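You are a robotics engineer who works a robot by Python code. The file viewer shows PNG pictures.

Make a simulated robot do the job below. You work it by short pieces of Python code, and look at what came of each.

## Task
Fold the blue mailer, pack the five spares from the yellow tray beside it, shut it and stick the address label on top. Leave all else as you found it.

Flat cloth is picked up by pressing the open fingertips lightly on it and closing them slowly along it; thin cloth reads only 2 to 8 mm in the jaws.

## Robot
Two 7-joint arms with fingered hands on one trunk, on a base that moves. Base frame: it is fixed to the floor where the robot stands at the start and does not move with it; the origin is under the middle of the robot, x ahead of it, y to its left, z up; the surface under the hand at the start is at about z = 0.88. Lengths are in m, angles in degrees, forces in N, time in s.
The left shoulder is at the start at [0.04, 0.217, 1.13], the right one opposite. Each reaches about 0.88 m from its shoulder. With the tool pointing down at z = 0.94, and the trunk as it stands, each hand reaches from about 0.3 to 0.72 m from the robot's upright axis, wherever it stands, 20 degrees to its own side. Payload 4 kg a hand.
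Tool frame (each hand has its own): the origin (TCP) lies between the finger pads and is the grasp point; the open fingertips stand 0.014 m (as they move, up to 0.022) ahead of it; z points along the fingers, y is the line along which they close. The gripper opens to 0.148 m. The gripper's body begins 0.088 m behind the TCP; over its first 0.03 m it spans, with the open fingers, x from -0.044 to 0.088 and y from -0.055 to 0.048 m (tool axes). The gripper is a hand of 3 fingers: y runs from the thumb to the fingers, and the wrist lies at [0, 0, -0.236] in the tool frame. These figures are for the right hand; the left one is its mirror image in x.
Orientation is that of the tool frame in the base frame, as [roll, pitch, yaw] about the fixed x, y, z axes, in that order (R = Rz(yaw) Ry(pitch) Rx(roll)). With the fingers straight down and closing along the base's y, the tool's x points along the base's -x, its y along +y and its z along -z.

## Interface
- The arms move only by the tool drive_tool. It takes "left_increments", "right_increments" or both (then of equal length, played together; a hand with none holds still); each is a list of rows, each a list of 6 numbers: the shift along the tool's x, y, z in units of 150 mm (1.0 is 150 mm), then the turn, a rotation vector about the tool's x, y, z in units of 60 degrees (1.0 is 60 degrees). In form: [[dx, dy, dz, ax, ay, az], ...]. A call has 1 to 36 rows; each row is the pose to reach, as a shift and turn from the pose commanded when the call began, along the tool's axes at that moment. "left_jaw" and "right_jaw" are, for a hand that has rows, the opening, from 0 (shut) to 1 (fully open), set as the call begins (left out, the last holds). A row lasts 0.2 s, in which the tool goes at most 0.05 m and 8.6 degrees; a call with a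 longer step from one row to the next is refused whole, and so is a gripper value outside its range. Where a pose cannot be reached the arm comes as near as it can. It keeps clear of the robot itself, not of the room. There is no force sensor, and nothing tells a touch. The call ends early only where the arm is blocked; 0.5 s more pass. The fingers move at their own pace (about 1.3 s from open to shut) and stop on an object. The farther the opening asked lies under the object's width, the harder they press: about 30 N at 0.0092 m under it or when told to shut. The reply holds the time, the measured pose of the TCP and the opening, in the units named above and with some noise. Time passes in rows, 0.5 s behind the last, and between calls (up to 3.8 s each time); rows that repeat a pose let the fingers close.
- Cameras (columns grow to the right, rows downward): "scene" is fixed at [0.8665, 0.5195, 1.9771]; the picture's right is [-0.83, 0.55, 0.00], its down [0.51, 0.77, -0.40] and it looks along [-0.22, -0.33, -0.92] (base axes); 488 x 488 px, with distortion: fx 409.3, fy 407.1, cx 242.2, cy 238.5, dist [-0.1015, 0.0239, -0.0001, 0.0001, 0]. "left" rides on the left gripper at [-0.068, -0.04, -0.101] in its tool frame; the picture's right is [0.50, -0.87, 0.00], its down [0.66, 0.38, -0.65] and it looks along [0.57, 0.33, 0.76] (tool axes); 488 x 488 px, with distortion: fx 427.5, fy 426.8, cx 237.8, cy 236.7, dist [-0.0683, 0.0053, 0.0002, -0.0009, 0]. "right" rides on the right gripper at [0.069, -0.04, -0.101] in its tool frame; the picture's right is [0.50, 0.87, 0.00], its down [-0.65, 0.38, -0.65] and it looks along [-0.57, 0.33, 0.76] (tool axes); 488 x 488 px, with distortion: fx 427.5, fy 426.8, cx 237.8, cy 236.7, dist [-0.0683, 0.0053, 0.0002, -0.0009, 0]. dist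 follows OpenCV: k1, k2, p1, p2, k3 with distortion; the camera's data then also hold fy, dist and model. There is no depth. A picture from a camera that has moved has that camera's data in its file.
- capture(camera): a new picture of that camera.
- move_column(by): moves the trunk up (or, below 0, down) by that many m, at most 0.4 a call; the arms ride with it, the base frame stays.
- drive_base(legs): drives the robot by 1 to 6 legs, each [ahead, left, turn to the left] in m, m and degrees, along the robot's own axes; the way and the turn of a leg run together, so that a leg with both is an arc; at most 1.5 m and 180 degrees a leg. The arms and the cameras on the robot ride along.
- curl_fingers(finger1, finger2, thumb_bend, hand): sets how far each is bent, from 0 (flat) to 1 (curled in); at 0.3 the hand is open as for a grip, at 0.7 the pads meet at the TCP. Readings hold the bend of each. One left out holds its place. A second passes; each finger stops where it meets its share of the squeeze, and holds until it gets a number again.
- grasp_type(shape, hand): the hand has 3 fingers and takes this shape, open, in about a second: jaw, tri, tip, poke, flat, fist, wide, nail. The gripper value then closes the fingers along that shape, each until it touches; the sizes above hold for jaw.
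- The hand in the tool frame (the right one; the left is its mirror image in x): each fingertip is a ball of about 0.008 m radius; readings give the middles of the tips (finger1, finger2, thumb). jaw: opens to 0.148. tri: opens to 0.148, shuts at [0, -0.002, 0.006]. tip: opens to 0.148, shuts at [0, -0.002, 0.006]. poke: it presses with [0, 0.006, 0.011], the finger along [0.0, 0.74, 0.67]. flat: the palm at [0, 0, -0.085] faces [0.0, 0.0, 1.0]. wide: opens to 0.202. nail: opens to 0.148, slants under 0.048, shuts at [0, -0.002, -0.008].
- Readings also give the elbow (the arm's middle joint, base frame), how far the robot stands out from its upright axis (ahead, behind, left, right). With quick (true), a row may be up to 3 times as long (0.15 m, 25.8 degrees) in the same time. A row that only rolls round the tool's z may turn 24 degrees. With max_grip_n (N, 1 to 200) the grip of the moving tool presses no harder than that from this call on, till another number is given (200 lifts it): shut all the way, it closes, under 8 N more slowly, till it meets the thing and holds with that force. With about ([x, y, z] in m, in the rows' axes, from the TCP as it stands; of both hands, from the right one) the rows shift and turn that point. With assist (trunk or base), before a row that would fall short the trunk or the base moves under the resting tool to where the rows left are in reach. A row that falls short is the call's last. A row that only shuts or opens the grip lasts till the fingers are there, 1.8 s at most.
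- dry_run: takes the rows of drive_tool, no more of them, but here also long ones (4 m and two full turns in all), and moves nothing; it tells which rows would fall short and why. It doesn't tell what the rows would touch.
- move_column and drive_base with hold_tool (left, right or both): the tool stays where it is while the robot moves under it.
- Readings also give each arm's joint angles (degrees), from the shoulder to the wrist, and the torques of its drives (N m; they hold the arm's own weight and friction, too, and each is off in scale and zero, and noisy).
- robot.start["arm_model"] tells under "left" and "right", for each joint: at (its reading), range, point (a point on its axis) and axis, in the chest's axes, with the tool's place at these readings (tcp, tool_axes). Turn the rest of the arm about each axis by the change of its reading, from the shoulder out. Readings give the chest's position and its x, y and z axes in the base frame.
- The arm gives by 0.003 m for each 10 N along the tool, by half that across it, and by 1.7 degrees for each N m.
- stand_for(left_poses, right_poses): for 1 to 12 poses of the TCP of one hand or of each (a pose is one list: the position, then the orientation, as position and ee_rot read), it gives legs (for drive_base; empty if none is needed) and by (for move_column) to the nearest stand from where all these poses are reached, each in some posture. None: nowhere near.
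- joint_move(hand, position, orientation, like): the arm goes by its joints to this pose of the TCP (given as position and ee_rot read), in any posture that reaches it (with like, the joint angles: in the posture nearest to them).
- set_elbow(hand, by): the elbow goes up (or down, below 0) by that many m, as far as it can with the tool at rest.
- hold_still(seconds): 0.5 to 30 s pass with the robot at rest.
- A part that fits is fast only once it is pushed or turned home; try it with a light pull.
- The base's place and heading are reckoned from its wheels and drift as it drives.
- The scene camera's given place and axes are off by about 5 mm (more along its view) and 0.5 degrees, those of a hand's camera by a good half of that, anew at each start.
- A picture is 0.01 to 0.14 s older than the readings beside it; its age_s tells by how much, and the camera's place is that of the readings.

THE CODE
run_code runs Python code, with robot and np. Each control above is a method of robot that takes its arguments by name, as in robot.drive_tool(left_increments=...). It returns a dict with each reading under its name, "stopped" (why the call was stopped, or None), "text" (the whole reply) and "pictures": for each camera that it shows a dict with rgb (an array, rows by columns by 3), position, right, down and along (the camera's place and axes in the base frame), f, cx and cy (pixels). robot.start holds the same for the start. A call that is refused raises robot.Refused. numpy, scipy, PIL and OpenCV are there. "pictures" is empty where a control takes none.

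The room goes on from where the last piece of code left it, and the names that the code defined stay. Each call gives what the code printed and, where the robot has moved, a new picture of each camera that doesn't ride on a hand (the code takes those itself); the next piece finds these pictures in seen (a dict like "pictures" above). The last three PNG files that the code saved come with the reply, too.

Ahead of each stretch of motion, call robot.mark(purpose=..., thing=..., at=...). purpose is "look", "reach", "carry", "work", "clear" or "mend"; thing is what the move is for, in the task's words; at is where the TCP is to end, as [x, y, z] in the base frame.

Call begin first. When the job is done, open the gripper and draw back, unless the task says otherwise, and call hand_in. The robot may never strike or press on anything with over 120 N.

Request:
begin()

```text
The code runs in /workdir/runs/start0.
time_s: 0.0
left_position: [0.516, 0.3491, 1.1617]
left_ee_rot: [-179.9, 0.0, 180.0]
left_finger_gap: 0.1479
left_shape: jaw
left_bend: [0.3, 0.3, 0.3]
left_fingertips: [[-0.0702, 0.0403, 0.0057], [0.0711, 0.041, 0.0063], [-0.0004, -0.0821, 0.0063]]
left_joint angles: [135.0, 41.5, -119.6, 72.4, -106.0, 128.1, -110.3]
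left_joint torques: [13.86, -5.93, 4.57, -3.02, -0.07, 0.15, -0.04]
left_elbow: [0.2566, 0.4396, 1.3232]
right_position: [0.4218, -0.1614, 1.0859]
right_ee_rot: [-180.0, -0.1, 180.0]
right_finger_gap: 0.1478
right_shape: jaw
right_bend: [0.3, 0.3, 0.3]
right_fingertips: [[0.0708, 0.041, 0.006], [-0.0709, 0.0415, 0.0056], [0.0004, -0.082, 0.0059]]
right_joint angles: [108.3, 36.9, -77.5, 109.3, -118.4, 135.3, 116.7]
right_joint torques: [13.28, -1.21, 5.24, -2.15, -0.01, -0.07, -0.09]
right_elbow: [0.3338, -0.4125, 1.2326]
trunk travel left (down, up): [-0.3, 0.206]
robot x, y, heading: [-0.0004, 0.0011, -0.2]
stands out: [0.61, 0.276, 0.517, 0.48]
chest position: [0.005, 0.0008, 1.1291]
chest axes: [[1.0, 0.0, -0.0044], [0.0, 1.0, -0.0005], [0.0044, 0.0005, 1.0]]
at 0 s; pictures: scene
```

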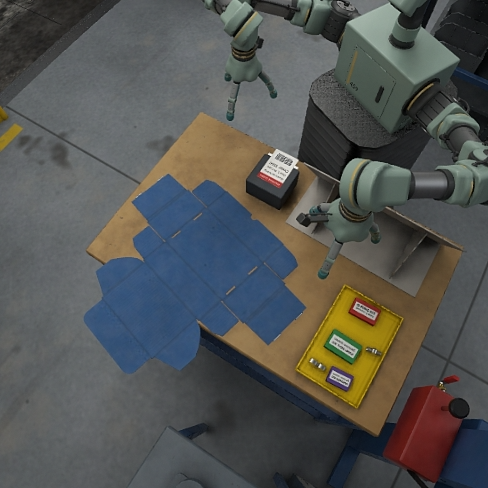

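```python
import cv2, json
from PIL import Image
print(robot.start.keys())
print({k:v for k,v in robot.start.items() if k not in('pictures','text')})
P={}
for c in ['scene','left','right']:
    r=robot.capture(camera=c)
    p=r['pictures'][c]; P[c]=p
    print(c,{k:v for k,v in p.items() if k!='rgb'})
    Image.fromarray(p['rgb']).resize((976*(1 if c!='scene' else 1),976),Image.LANCZOS).save(f'{c}.png')
```

```text
dict_keys(['stopped', 'text', 'time_s', 'left_position', 'left_ee_rot', 'left_finger_gap', 'left_shape', 'left_bend', 'left_fingertips', 'left_joint angles', 'left_joint torques', 'left_elbow', 'right_position', 'right_ee_rot', 'right_finger_gap', 'right_shape', 'right_bend', 'right_fingertips', 'right_joint angles', 'right_joint torques', 'right_elbow', 'trunk travel left (down, up)', 'robot x, y, heading', 'stands out', 'chest position', 'chest axes', 'pictures', 'arm_model'])
{'stopped': None, 'time_s': 0.0, 'left_position': [0.516, 0.3491, 1.1617], 'left_ee_rot': [-179.9, 0.0, 180.0], 'left_finger_gap': 0.1479, 'left_shape': 'jaw', 'left_bend': [0.3, 0.3, 0.3], 'left_fingertips': [[-0.0702, 0.0403, 0.0057], [0.0711, 0.041, 0.0063], [-0.0004, -0.0821, 0.0063]], 'left_joint angles': [135.0, 41.5, -119.6, 72.4, -106.0, 128.1, -110.3], 'left_joint torques': [13.86, -5.93, 4.57, -3.02, -0.07, 0.15, -0.04], 'left_elbow': [0.2566, 0.4396, 1.3232], 'right_position': [0.4218, -0.1614, 1.0859], 'right_ee_rot': [-180.0, -0.1, 180.0], 'right_finger_gap': 0.1478, 'right_shape': 'jaw', 'right_bend': [0.3, 0.3, 0.3], 'right_fingertips': [[0.0708, 0.041, 0.006], [-0.0709, 0.0415, 0.0056], [0.0004, -0.082, 0.0059]], 'right_joint angles': [108.3, 36.9, -77.5, 109.3, -118.4, 135.3, 116.7], 'right_joint torques': [13.28, -1.21, 5.24, -2.15, -0.01, -0.07, -0.09], 'right_elbow':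 [0.3338, -0.4125, 1.2326], 'trunk travel left (down, up)': [-0.3, 0.206], 'robot x, y, heading': [-0.0004, 0.0011, -0.2], 'stands out': [0.61, 0.276, 0.517, 0.48], 'chest position': [0.005, 0.0008, 1.1291], 'chest axes': [[1.0, 0.0, -0.0044], [0.0, 1.0, -0.0005], [0.0044, 0.0005, 1.0]], 'arm_model': {'left': {'at': [134.97, 41.54, -119.6, 72.42, -105.96, 128.06, -110.3], 'range': [[-66.0, 170.0], [-23.0, 147.0], [-147.0, 147.0], [2.0, 144.0], [-164.0, 164.0], [-164.0, 164.0], [-172.0, 172.0]], 'point': [[0.035, 0.1459, 0.0011], [0.035, 0.216, 0.0011], [0.0928, 0.2886, 0.0593], [0.2503, 0.4385, 0.1971], [0.3368, 0.4261, 0.2312], [0.5032, 0.3467, 0.2726], [0.5036, 0.3467, 0.2176]], 'axis': [[0.0, -1.0, -0.0005], [-0.7098, -0.0004, 0.7044], [-0.5272, -0.6629, -0.5316], [0.3865, 0.3701, -0.8448], [-0.8806, 0.4202, -0.2188], [-0.3043, 0.8119, 0.4983], [-0.0079, -0.0006, 1.0]], 'slides': [False, False, False, False, False, False, False], 'tcp': [0.5051, 0.3468, 0.0369], 'tool_axes': [[-1.0, 0.0, -0.0079], [0.0, 1.0, 0.0006], [0.0079, 0.0006, -1.0]]}, 'right': {'at': [108.27, 36.87, -77.52, 109.31, -118.38, 135.32, 116.7], 'range': [[-66.0, 170.0], [-23.0, 147.0], [-147.0, 147.0], [2.0, 144.0], [-164.0, 164.0], [-164.0, 164.0], [-172.0, 172.0]], 'point': [[0.035, -0.147, 0.0009], [0.035, -0.2171, 0.0009], [0.1181, -0.2829, 0.0287], [0.3267, -0.4128, 0.1054], [0.3716, -0.3389, 0.1418], [0.411, -0.1622, 0.1957], [0.4114, -0.1622, 0.1407]], 'axis': [[0.0, -1.0, -0.0005], [0.3177, 0.0005, -0.9482], [0.7586, -0.6001, 0.2539], [-0.4331, -0.1733, 0.8846], [0.2085, 0.9355, 0.2853], [-0.3855, 0.7739, -0.5025], [0.0076, 0.0008, -1.0]], 'slides': [False, False, False, False, False, False, False], 'tcp': [0.4128, -0.162, -0.04], 'tool_axes': [[-1.0, -0.0004, -0.0076], [-0.0004, 1.0, 0.0008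], [0.0076, 0.0008, -1.0]]}}}
scene {'position': array([0.8665, 0.5195, 1.9771]), 'right': array([-0.8336,  0.5524,  0.    ]), 'down': array([ 0.5073,  0.7656, -0.3955]), 'along': array([-0.2185, -0.3297, -0.9185]), 'f': 409.3, 'cx': 242.2, 'cy': 238.5, 'fy': 407.1, 'dist': array([-1.015e-01,  2.390e-02, -1.000e-04,  1.000e-04,  0.000e+00]), 'model': 'radial', 'age_s': 0.04}
left {'position': array([0.5846, 0.3085, 1.2599]), 'right': array([-5.001e-01, -8.660e-01, -4.000e-04]), 'down': array([-0.6554,  0.3781,  0.6538]), 'along': array([-0.566 ,  0.3272, -0.7567]), 'f': 427.5, 'cx': 237.8, 'cy': 236.7, 'fy': 426.8, 'dist': array([-0.0683,  0.0053,  0.0002, -0.0009,  0.    ]), 'model': 'radial', 'age_s': 0.032}
right {'position': array([ 0.3545, -0.2017,  1.1856]), 'right': array([-4.988e-01,  8.667e-01,  3.000e-04]), 'down': array([0.6568, 0.3777, 0.6527]), 'along': array([ 0.5656,  0.3257, -0.7577]), 'f': 427.5, 'cx': 237.8, 'cy': 236.7, 'fy': 426.8, 'dist': array([-0.0683,  0.0053,  0.0002, -0.0009,  0.    ]), 'model': 'radial', 'age_s': 0.023}
at 0 s; pictures: scene.png, left.png, right.png
```

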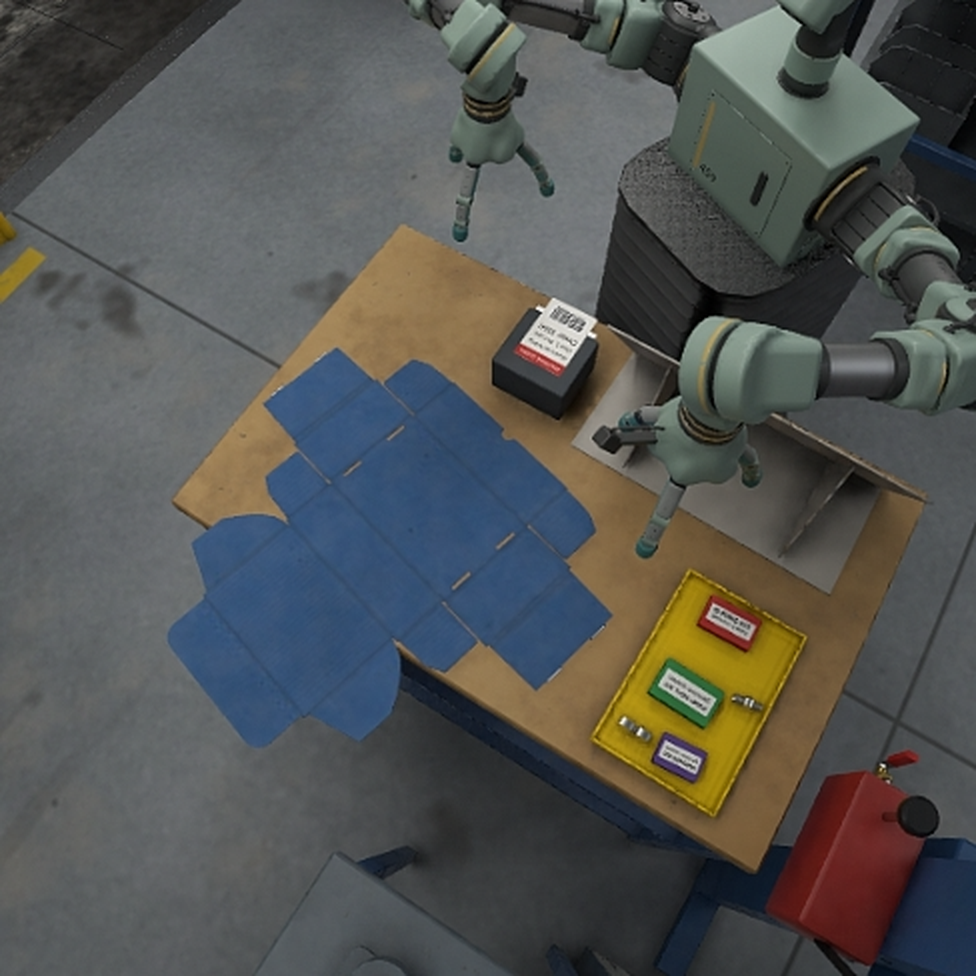

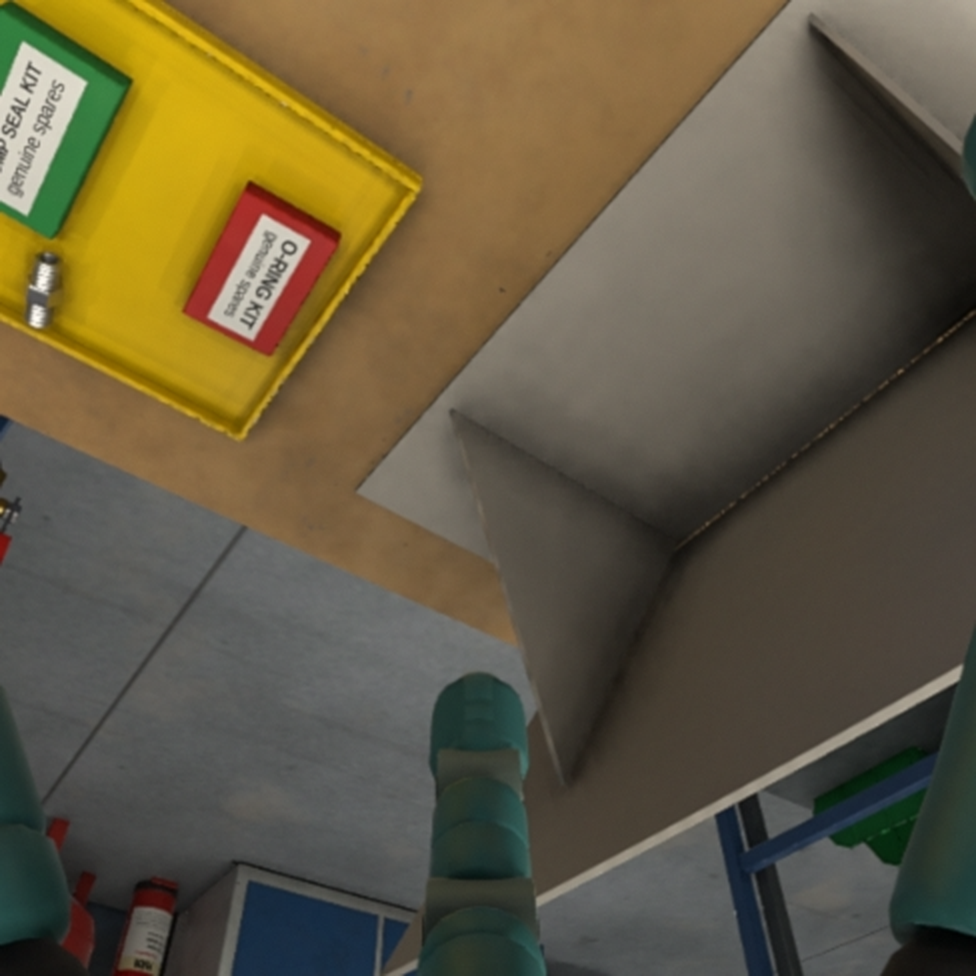

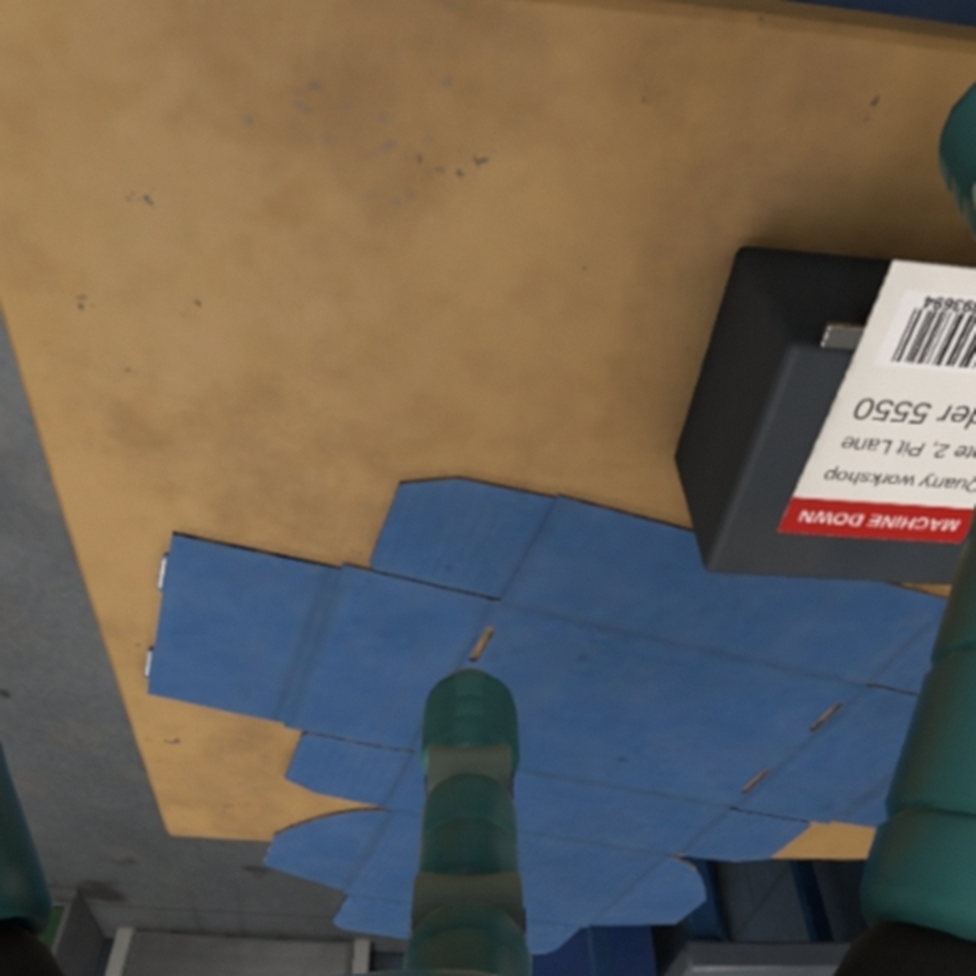

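```python
from scipy.spatial.transform import Rotation as Rot
def proj(p,X):
    X=np.asarray(X,float); d=X-p['position']
    x=d@p['right']; y=d@p['down']; z=d@p['along']
    a=x/z; b=y/z; k1,k2,p1,p2,k3=p['dist']; r2=a*a+b*b
    f=1+k1*r2+k2*r2*r2+k3*r2**3
    a2=a*f+2*p1*a*b+p2*(r2+2*a*a); b2=b*f+p1*(r2+2*b*b)+2*p2*a*b
    return np.stack([p['f']*a2+p['cx'],p['fy']*b2+p['cy']],-1)
def ray(p,u,v):
    K=np.array([[p['f'],0,p['cx']],[0,p['fy'],p['cy']],[0,0,1]])
    a,b=cv2.undistortPointsIter(np.array([[[u,v]]],float),K,np.array(p['dist'],float),None,None,(3,50,1e-9))[0,0]
    d=a*p['right']+b*p['down']+p['along']; return d/np.linalg.norm(d)
def onz(p,u,v,z):
    d=ray(p,u,v); return p['position']+d*(z-p['position'][2])/d[2]
def tri(obs):
    A=np.zeros((3,3));b=np.zeros(3)
    for p,u,v in obs:
        d=ray(p,u,v);M=np.eye(3)-np.outer(d,d);A+=M;b+=M@p['position']
    X=np.linalg.solve(A,b)
    return X,[np.round(proj(p,X)-[u,v],1) for p,u,v in obs]
def ortho(p,z,x0,x1,y0,y1,s=1000,grid=0.05,name=None):
    # image: up = +x, left = +y
    xs=x1-np.arange(int((x1-x0)*s))/s; ys=y1-np.arange(int((y1-y0)*s))/s
    X=np.stack([np.repeat(xs[:,None],len(ys),1),np.repeat(ys[None],len(xs),0),np.full((len(xs),len(ys)),z)],-1)
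    uv=proj(p,X).astype(np.float32)
    d=(X-p['position']); bad=((d@p['along'])<0.6*np.linalg.norm(d,axis=-1))
    uv[bad]=-10
    im=cv2.remap(p['rgb'],uv[...,0],uv[...,1],cv2.INTER_CUBIC)
    if grid:
        for x in np.arange(np.ceil(x0/grid)*grid,x1,grid):
            r=int(round((x1-x)*s)); cv2.line(im,(0,r),(12,r),(255,255,255),1); cv2.putText(im,f'{x:.2f}',(14,r+4),0,0.4,(255,255,255),1)
            for y in np.arange(np.ceil(y0/grid)*grid,y1,grid):
                c=int(round((y1-y)*s)); cv2.circle(im,(c,r),1,(255,255,0),-1)
        for y in np.arange(np.ceil(y0/grid)*grid,y1,grid):
            c=int(round((y1-y)*s)); cv2.line(im,(c,0),(c,12),(255,255,255),1); cv2.putText(im,f'{y:.2f}',(c-15,26),0,0.4,(255,255,255),1)
    if name: Image.fromarray(im).save(name)
    return im
def crop(p,u0,v0,u1,v1,k,name,gamma=1):
    im=cv2.resize(p['rgb'][v0:v1,u0:u1],None,fx=k,fy=k,interpolation=cv2.INTER_CUBIC)
    if gamma!=1: im=(255*(im/255.)**gamma).astype(np.uint8)
    Image.fromarray(im).save(name)
# average several scene shots to lessen grain
def cap(c,n=1):
    ps=[robot.capture(camera=c)['pictures'][c] for i in range(n)]
    p=dict(ps[-1]); p['rgb']=np.mean([q['rgb'] for q in ps],0).round().astype(np.uint8)
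    for k in ['position','right','down','along']: p[k]=np.mean([q[k] for q in ps],0)
    return p
S0=cap('scene',6); R0=cap('right',4); L0=cap('left',4)
ortho(S0,0.88,0.2,1.1,-0.45,0.7,s=1000,name='a.png')
crop(S0,70,130,330,390,4,'b.png',0.8)
# table height
print(tri([(S0,174/2,501/2),(R0,168/2,835/2)]))
print(tri([(S0,334/2,348/2),(R0,174/2,533/2)]))
print(tri([(S0,264/2,401/2),(R0,149/2,691/2)]))
print(tri([(S0,831/2,592/2),(L0,357/2,489/2)]))
```

```text
(array([ 1.00525221, -0.09237086,  0.88470352]), [array([-0.5, -0.4]), array([ 1.2, -0.5])])
(array([ 0.68187379, -0.18363208,  0.89053282]), [array([0.1, 0.1]), array([-0.3,  0.1])])
(array([ 0.817088  , -0.1585947 ,  0.89261777]), [array([0.2, 0.2]), array([-0.7,  0.2])])
(array([0.30782288, 0.5440118 , 0.87445446]), [array([-2.6,  3.2]), array([6.1, 7.2])])
at 0 s; pictures: a.png, b.png
```

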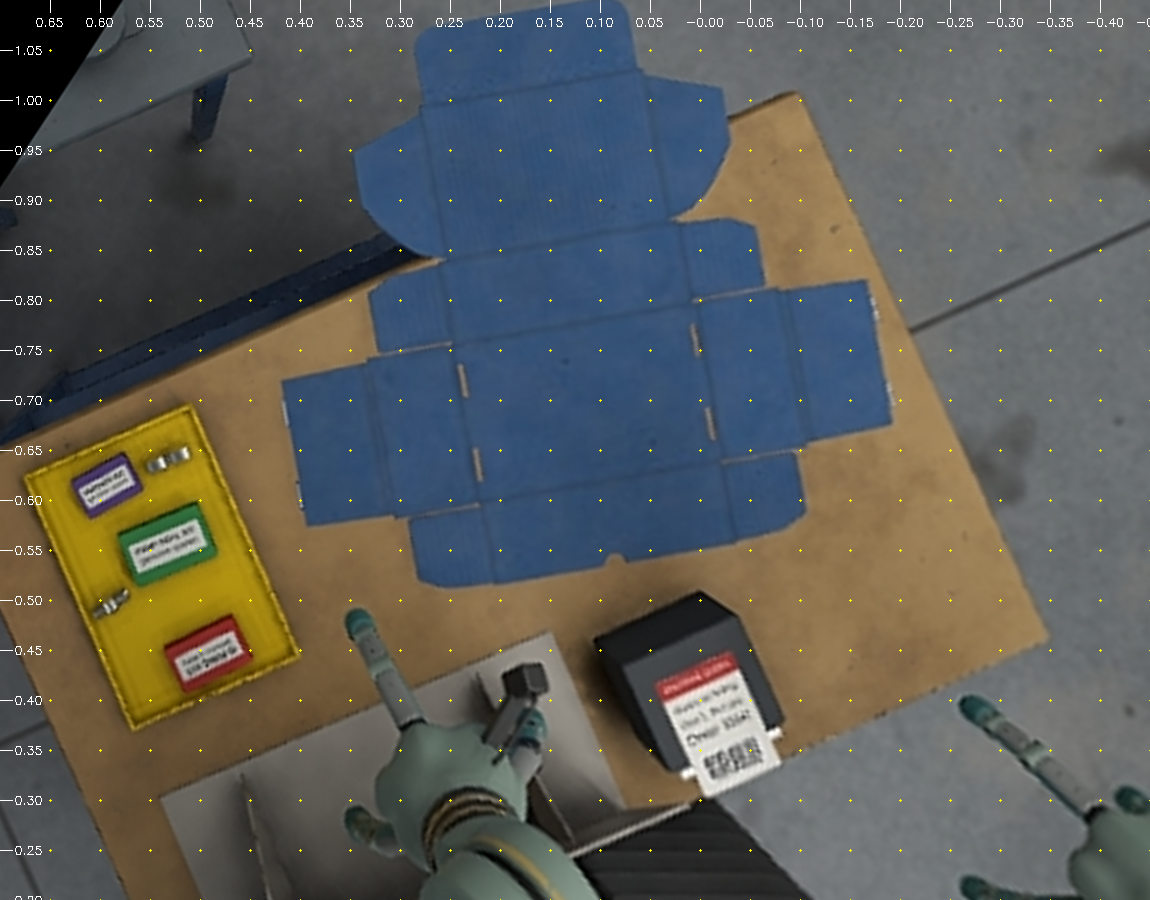

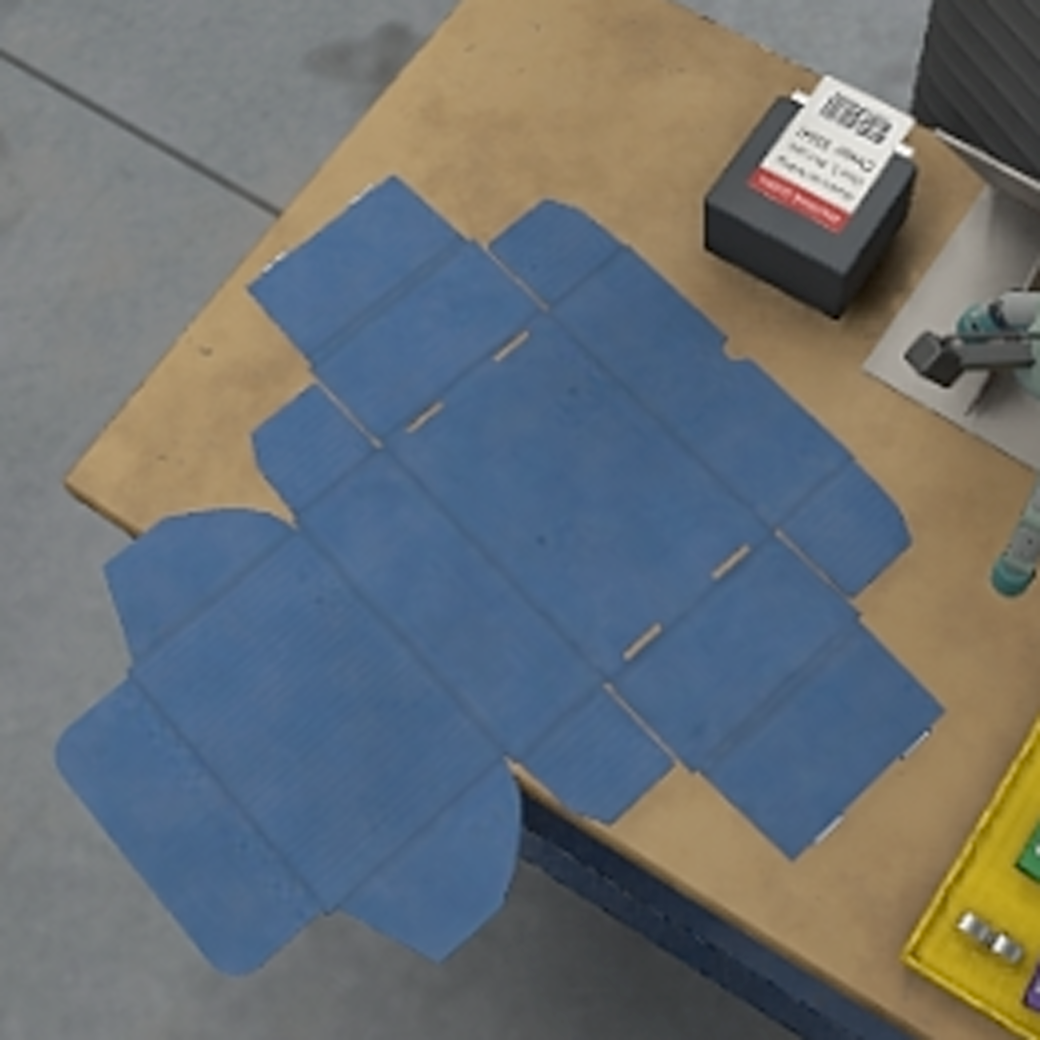

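```python
ortho(R0,0.885,0.35,1.1,-0.3,0.4,s=1400,name='a.png')
crop(R0,50,220,290,440,5,'b.png',0.8)
crop(R0,280,100,488,480,3,'c.png',0.8)
```

```text
at 0 s; pictures: a.png, b.png, c.png
```

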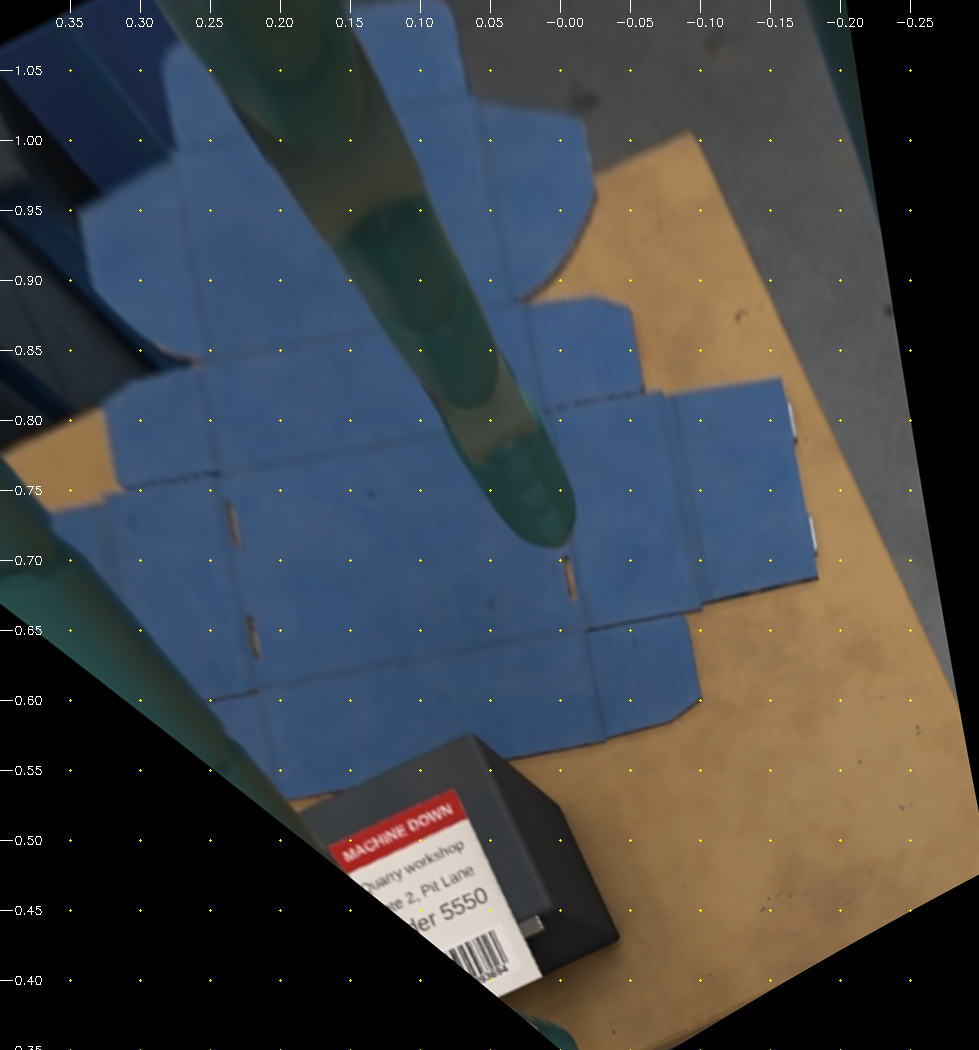

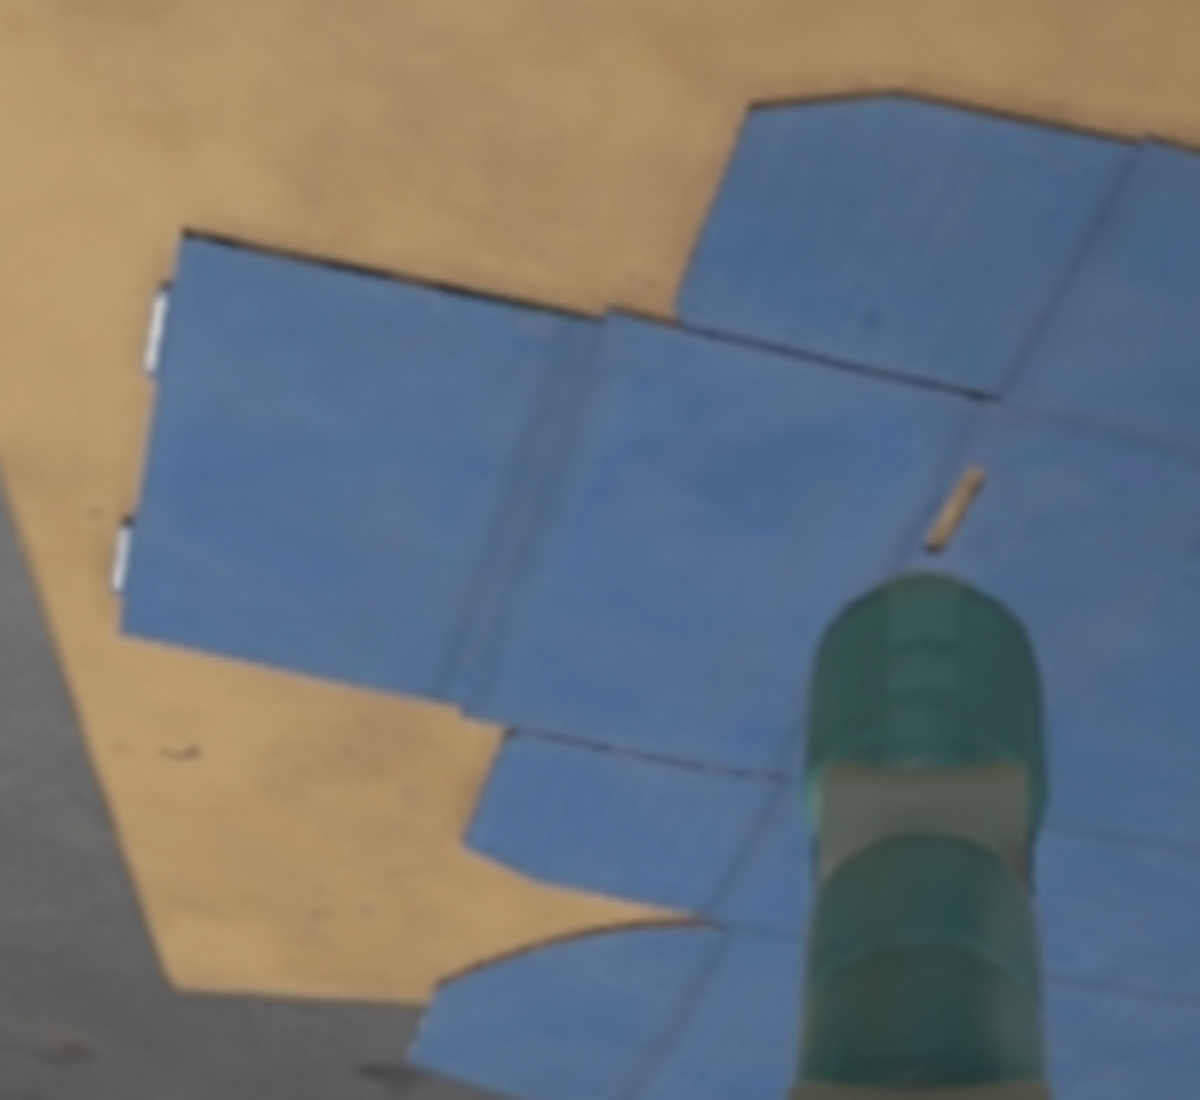

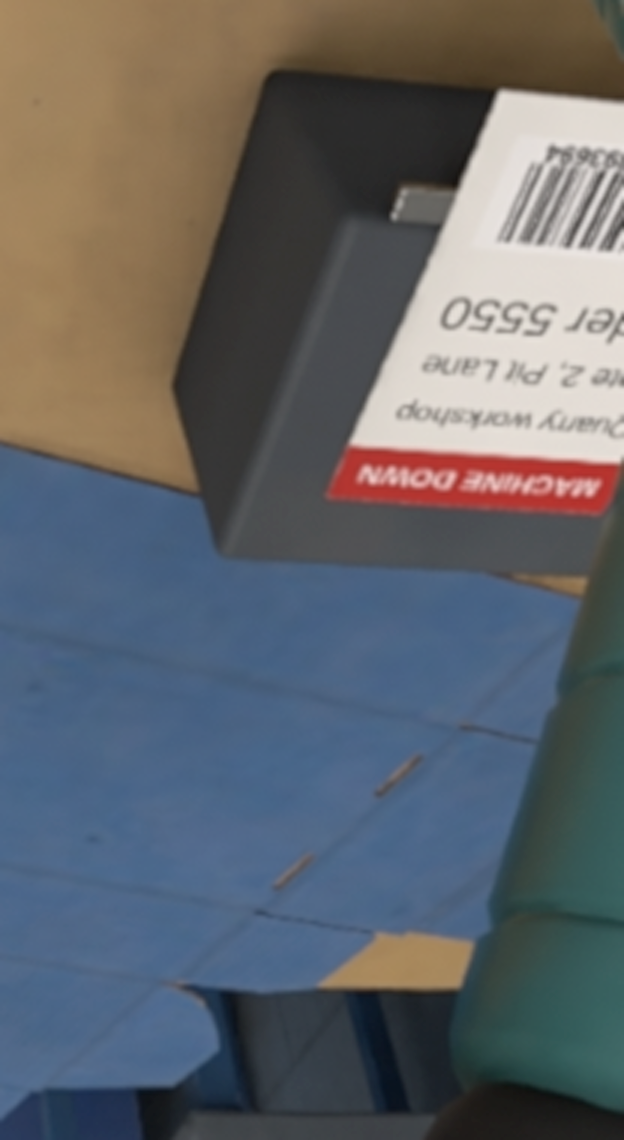

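```python
def Rm(e): return Rot.from_euler('xyz',e,degrees=True).as_matrix()
def tips(r,h):
    return np.array(r[h+'_position'])+np.array(r[h+'_fingertips'])@Rm(r[h+'_ee_rot']).T
def cropm(p,u0,v0,u1,v1,k,pts=None,gamma=0.8,tick=10):
    im=cv2.resize(p['rgb'][v0:v1,u0:u1],None,fx=k,fy=k,interpolation=cv2.INTER_CUBIC)
    im=(255*(im/255.)**gamma).astype(np.uint8)
    if pts is not None:
        for u,v in np.atleast_2d(pts):
            c=(int(round((u-u0+.5)*k-.5)),int(round((v-v0+.5)*k-.5))); cv2.drawMarker(im,c,(255,0,0),cv2.MARKER_CROSS,9,1)
    return im
def save(im,n): Image.fromarray(im).save(n)
st=robot.start
T=np.vstack([tips(st,'right'),tips(st,'left')]); uv=proj(S0,T); print(uv.round(1))
a=cropm(S0,210,50,290,130,8,uv); b=cropm(S0,305,200,385,280,8,uv)
save(np.hstack([a,b]),'a.png')
uv=proj(R0,T[:3]); print(uv); uv2=proj(L0,T[3:]); print(uv2)
save(np.hstack([cropm(R0,180,300,300,420,5,uv),cropm(L0,180,300,300,420,5,uv2)]),'b.png')
save(cropm(S0,280,0,488,300,4,None,0.55),'c.png')
```

```text
[[269.1  99.5]
 [227.1 121.2]
 [224.9  82.9]
 [319.  277.7]
 [369.8 244. ]
 [310.2 218.1]]
[[520.42526775  78.26954341]
 [242.22353284 358.17305623]
 [-36.74860732  76.29288496]]
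[[-41.84905817  85.312314  ]
 [236.04235816 360.74031465]
 [514.15531581  82.23092041]]
at 0 s; pictures: a.png, b.png, c.png
```

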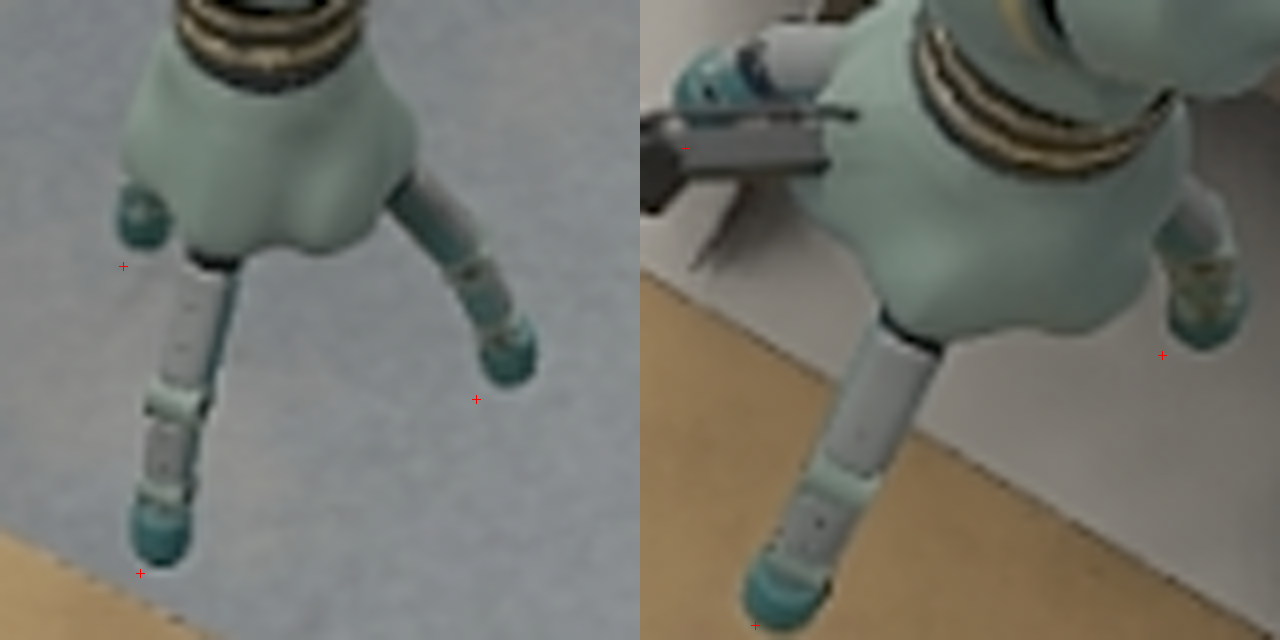

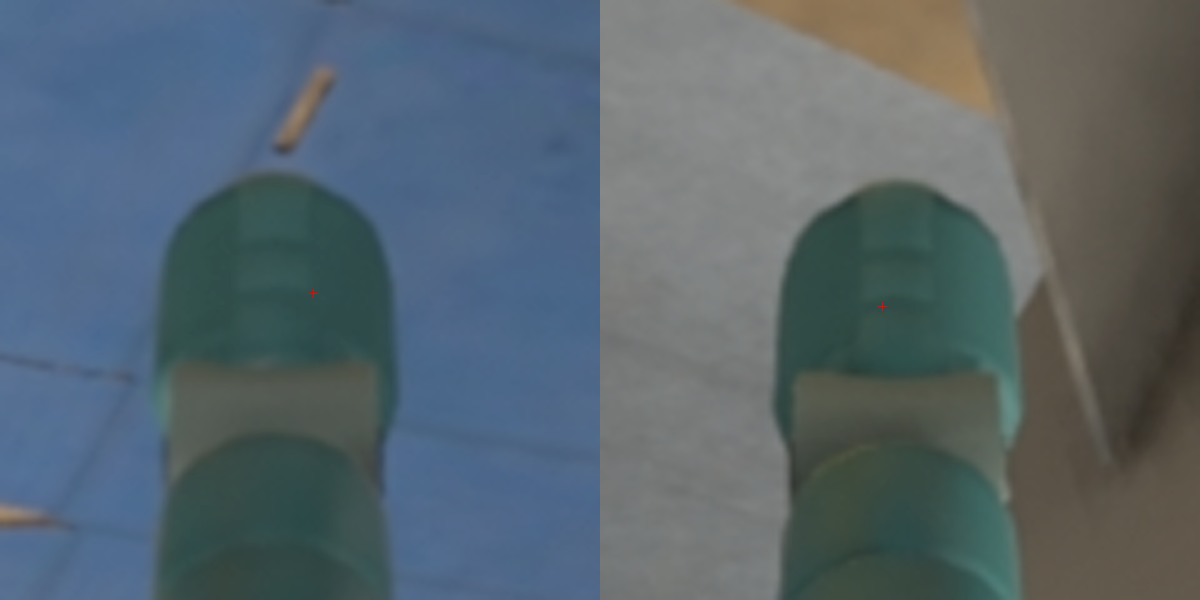

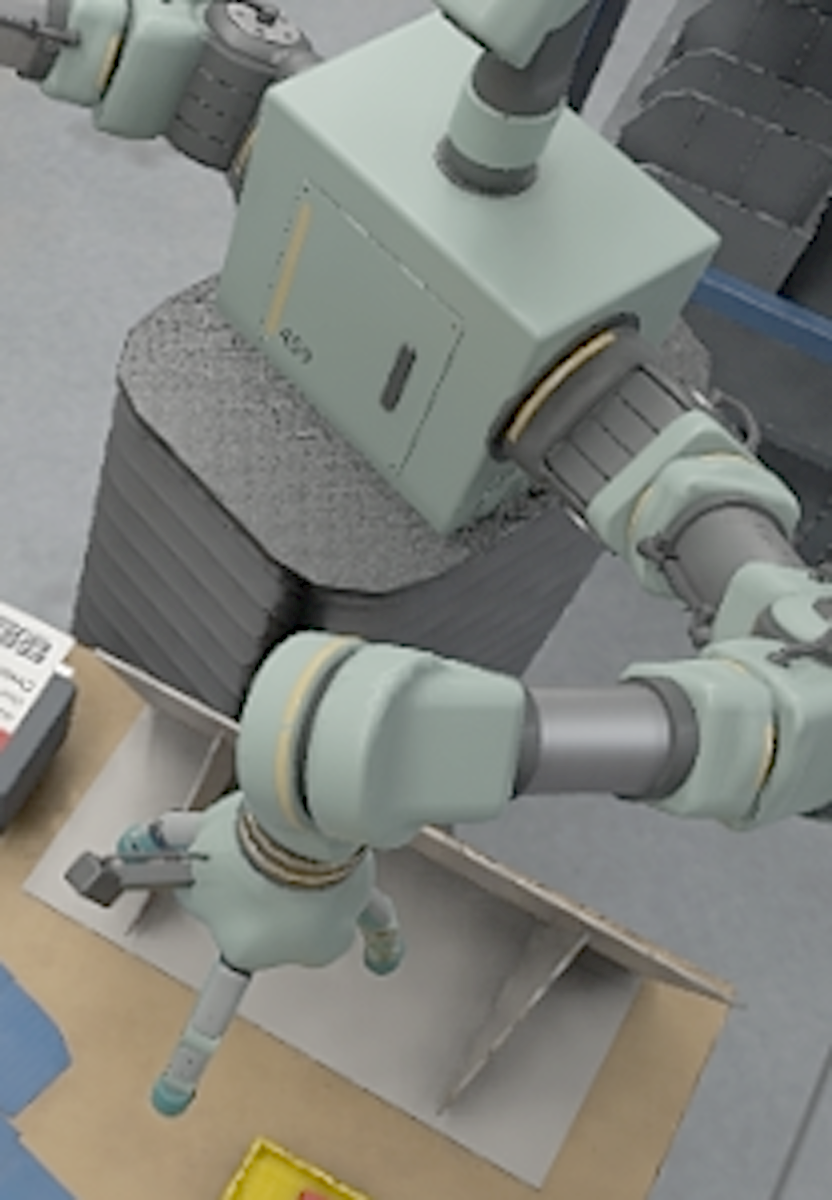

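```python
from scipy.optimize import least_squares
def adj(p,d):
    # d: shift (cam axes, m) and rotation (cam axes, rad)
    A=np.stack([p['right'],p['down'],p['along']],1)
    U,_,Vt=np.linalg.svd(A); A=U@Vt
    q=dict(p); q['position']=p['position']+A@d[:3]; B=A@Rot.from_rotvec(d[3:]).as_matrix()
    q['right'],q['down'],q['along']=B.T
    return q
for p,n in((S0,'scene'),(R0,'right'),(L0,'left')): p['cam']=n
so=lambda c,r: proj(S0,[1.1-r/1000,0.7-c/1000,0.88])
ro=lambda c,r: proj(R0,[1.1-r/1400,0.4-c/1400,0.885])
pairs={'BL':((452,342),(219,472)),'BR':((693,301),(543,410)),'FR':((722,463),(586,630)),'FL':((480,505),(258,691)),
'RI1':((867,280),(780,377)),'RI2':((891,423),(818,579)),'e1':((800,453),(688,614)),'e2':((806,512),(700,699)),'e3':((786,528),(671,722)),'e4':((736,543),(606,742)),
's1':((711,424),(571,578)),'s2':((478,465),(253,638)),'s3':((463,381),(233,525)),'ro1':((778,288),(662,391)),'ro2':((806,446),(702,609))}
OBS=[] # (name, picture, uv, sigma)
PLANE=set()
for n,(a,b) in pairs.items():
    OBS+=[(n,S0,so(*a),0.6),(n,R0,ro(*b),0.8)]; PLANE.add(n)
FIX=[(T[i],S0,np.array(uv),0.7) for i,uv in enumerate([(273.06,94.3),(229.7,116.8),(227.6,77.6),(322.2,273.9),(375.3,239.1),(313.1,212.1)])]
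TIPU=[(T[1],R0,234.8),(T[4],L0,239.0)]
save(cropm(S0,280,270,420,420,8),'a.png')
save(cropm(L0,0,0,260,260,4),'b.png')
def BA(verbose=True):
    names=sorted({o[0] for o in OBS}); X0=[]
    for n in names:
        ob=[o for o in OBS if o[0]==n]
        X0.append(onz(ob[0][1],*ob[0][2],0.882) if n in PLANE else tri([(o[1],*o[2]) for o in ob])[0])
    ci={'scene':0,'right':1,'left':2}
    def res(x):
        D=x[:18].reshape(3,6); z=x[18]; X=x[19:].reshape(-1,3); r=[]
        r+=list(D[0,:3]/[.005,.005,.008])+list(D[0,3:]/.009)
        for k in(1,2): r+=list(D[k,:3]/.003)+list(D[k,3:]/.005)
        r.append((z-.882)/.01)
        cache={}
        def A(p):
            if id(p) not in cache: cache[id(p)]=adj(p,D[ci[p['cam']]])
            return cache[id(p)]
        for n,p,uv,s in OBS: r+=list((proj(A(p),X[names.index(n)])-uv)/s)
        for i,n in enumerate(names):
            if n in PLANE: r.append((X[i,2]-z)/.001)
        for Xf,p,uv,s in FIX: r+=list((proj(A(p),Xf)-uv)/s)
        for Xf,p,u in TIPU: r.append((proj(A(p),Xf)[0]-u)/1.5)
        return np.array(r)
    s=least_squares(res,np.r_[np.zeros(18),.882,np.ravel(X0)],x_scale=0.01,loss='soft_l1')
    D=s.x[:18].reshape(3,6); cov=np.linalg.inv(s.jac.T@s.jac)
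    if verbose: print('cost',s.cost,'z',s.x[18],'+-',cov[18,18]**.5); print((D*[1e3,1e3,1e3,57.3,57.3,57.3]).round(2))
    return {k:D[i] for k,i in ci.items()},s.x[18],dict(zip(names,s.x[19:].reshape(-1,3)))
CAL,ZB,PT=BA()
for n in PT: print(n,PT[n].round(4))
```

```text
cost 9.836661918202669 z 0.8818498416898258 +- 0.0032305958280091623
[[-0.62  5.76  7.9  -0.3  -0.34 -0.1 ]
 [ 3.03  0.7  -0.   -0.02  0.05  0.18]
 [-1.13  0.    0.    0.   -0.03  0.01]]
BL [0.7691 0.2537 0.8816]
BR [0.811  0.017  0.8821]
FL [0.6094 0.2253 0.8818]
FR [ 0.6521 -0.0133  0.882 ]
RI1 [ 0.8331 -0.1543  0.8823]
RI2 [ 0.6898 -0.1809  0.8813]
e1 [ 0.6628 -0.0876  0.8825]
e2 [ 0.6027 -0.0956  0.8817]
e3 [ 0.5861 -0.0747  0.8818]
e4 [ 0.5719 -0.0273  0.8816]
ro1 [ 0.8245 -0.0685  0.8819]
ro2 [ 0.6679 -0.0969  0.8816]
s1 [ 0.69   -0.0024  0.8819]
s2 [0.6479 0.2283 0.8819]
s3 [0.7304 0.2431 0.8817]
at 0 s; pictures: a.png, b.png
```

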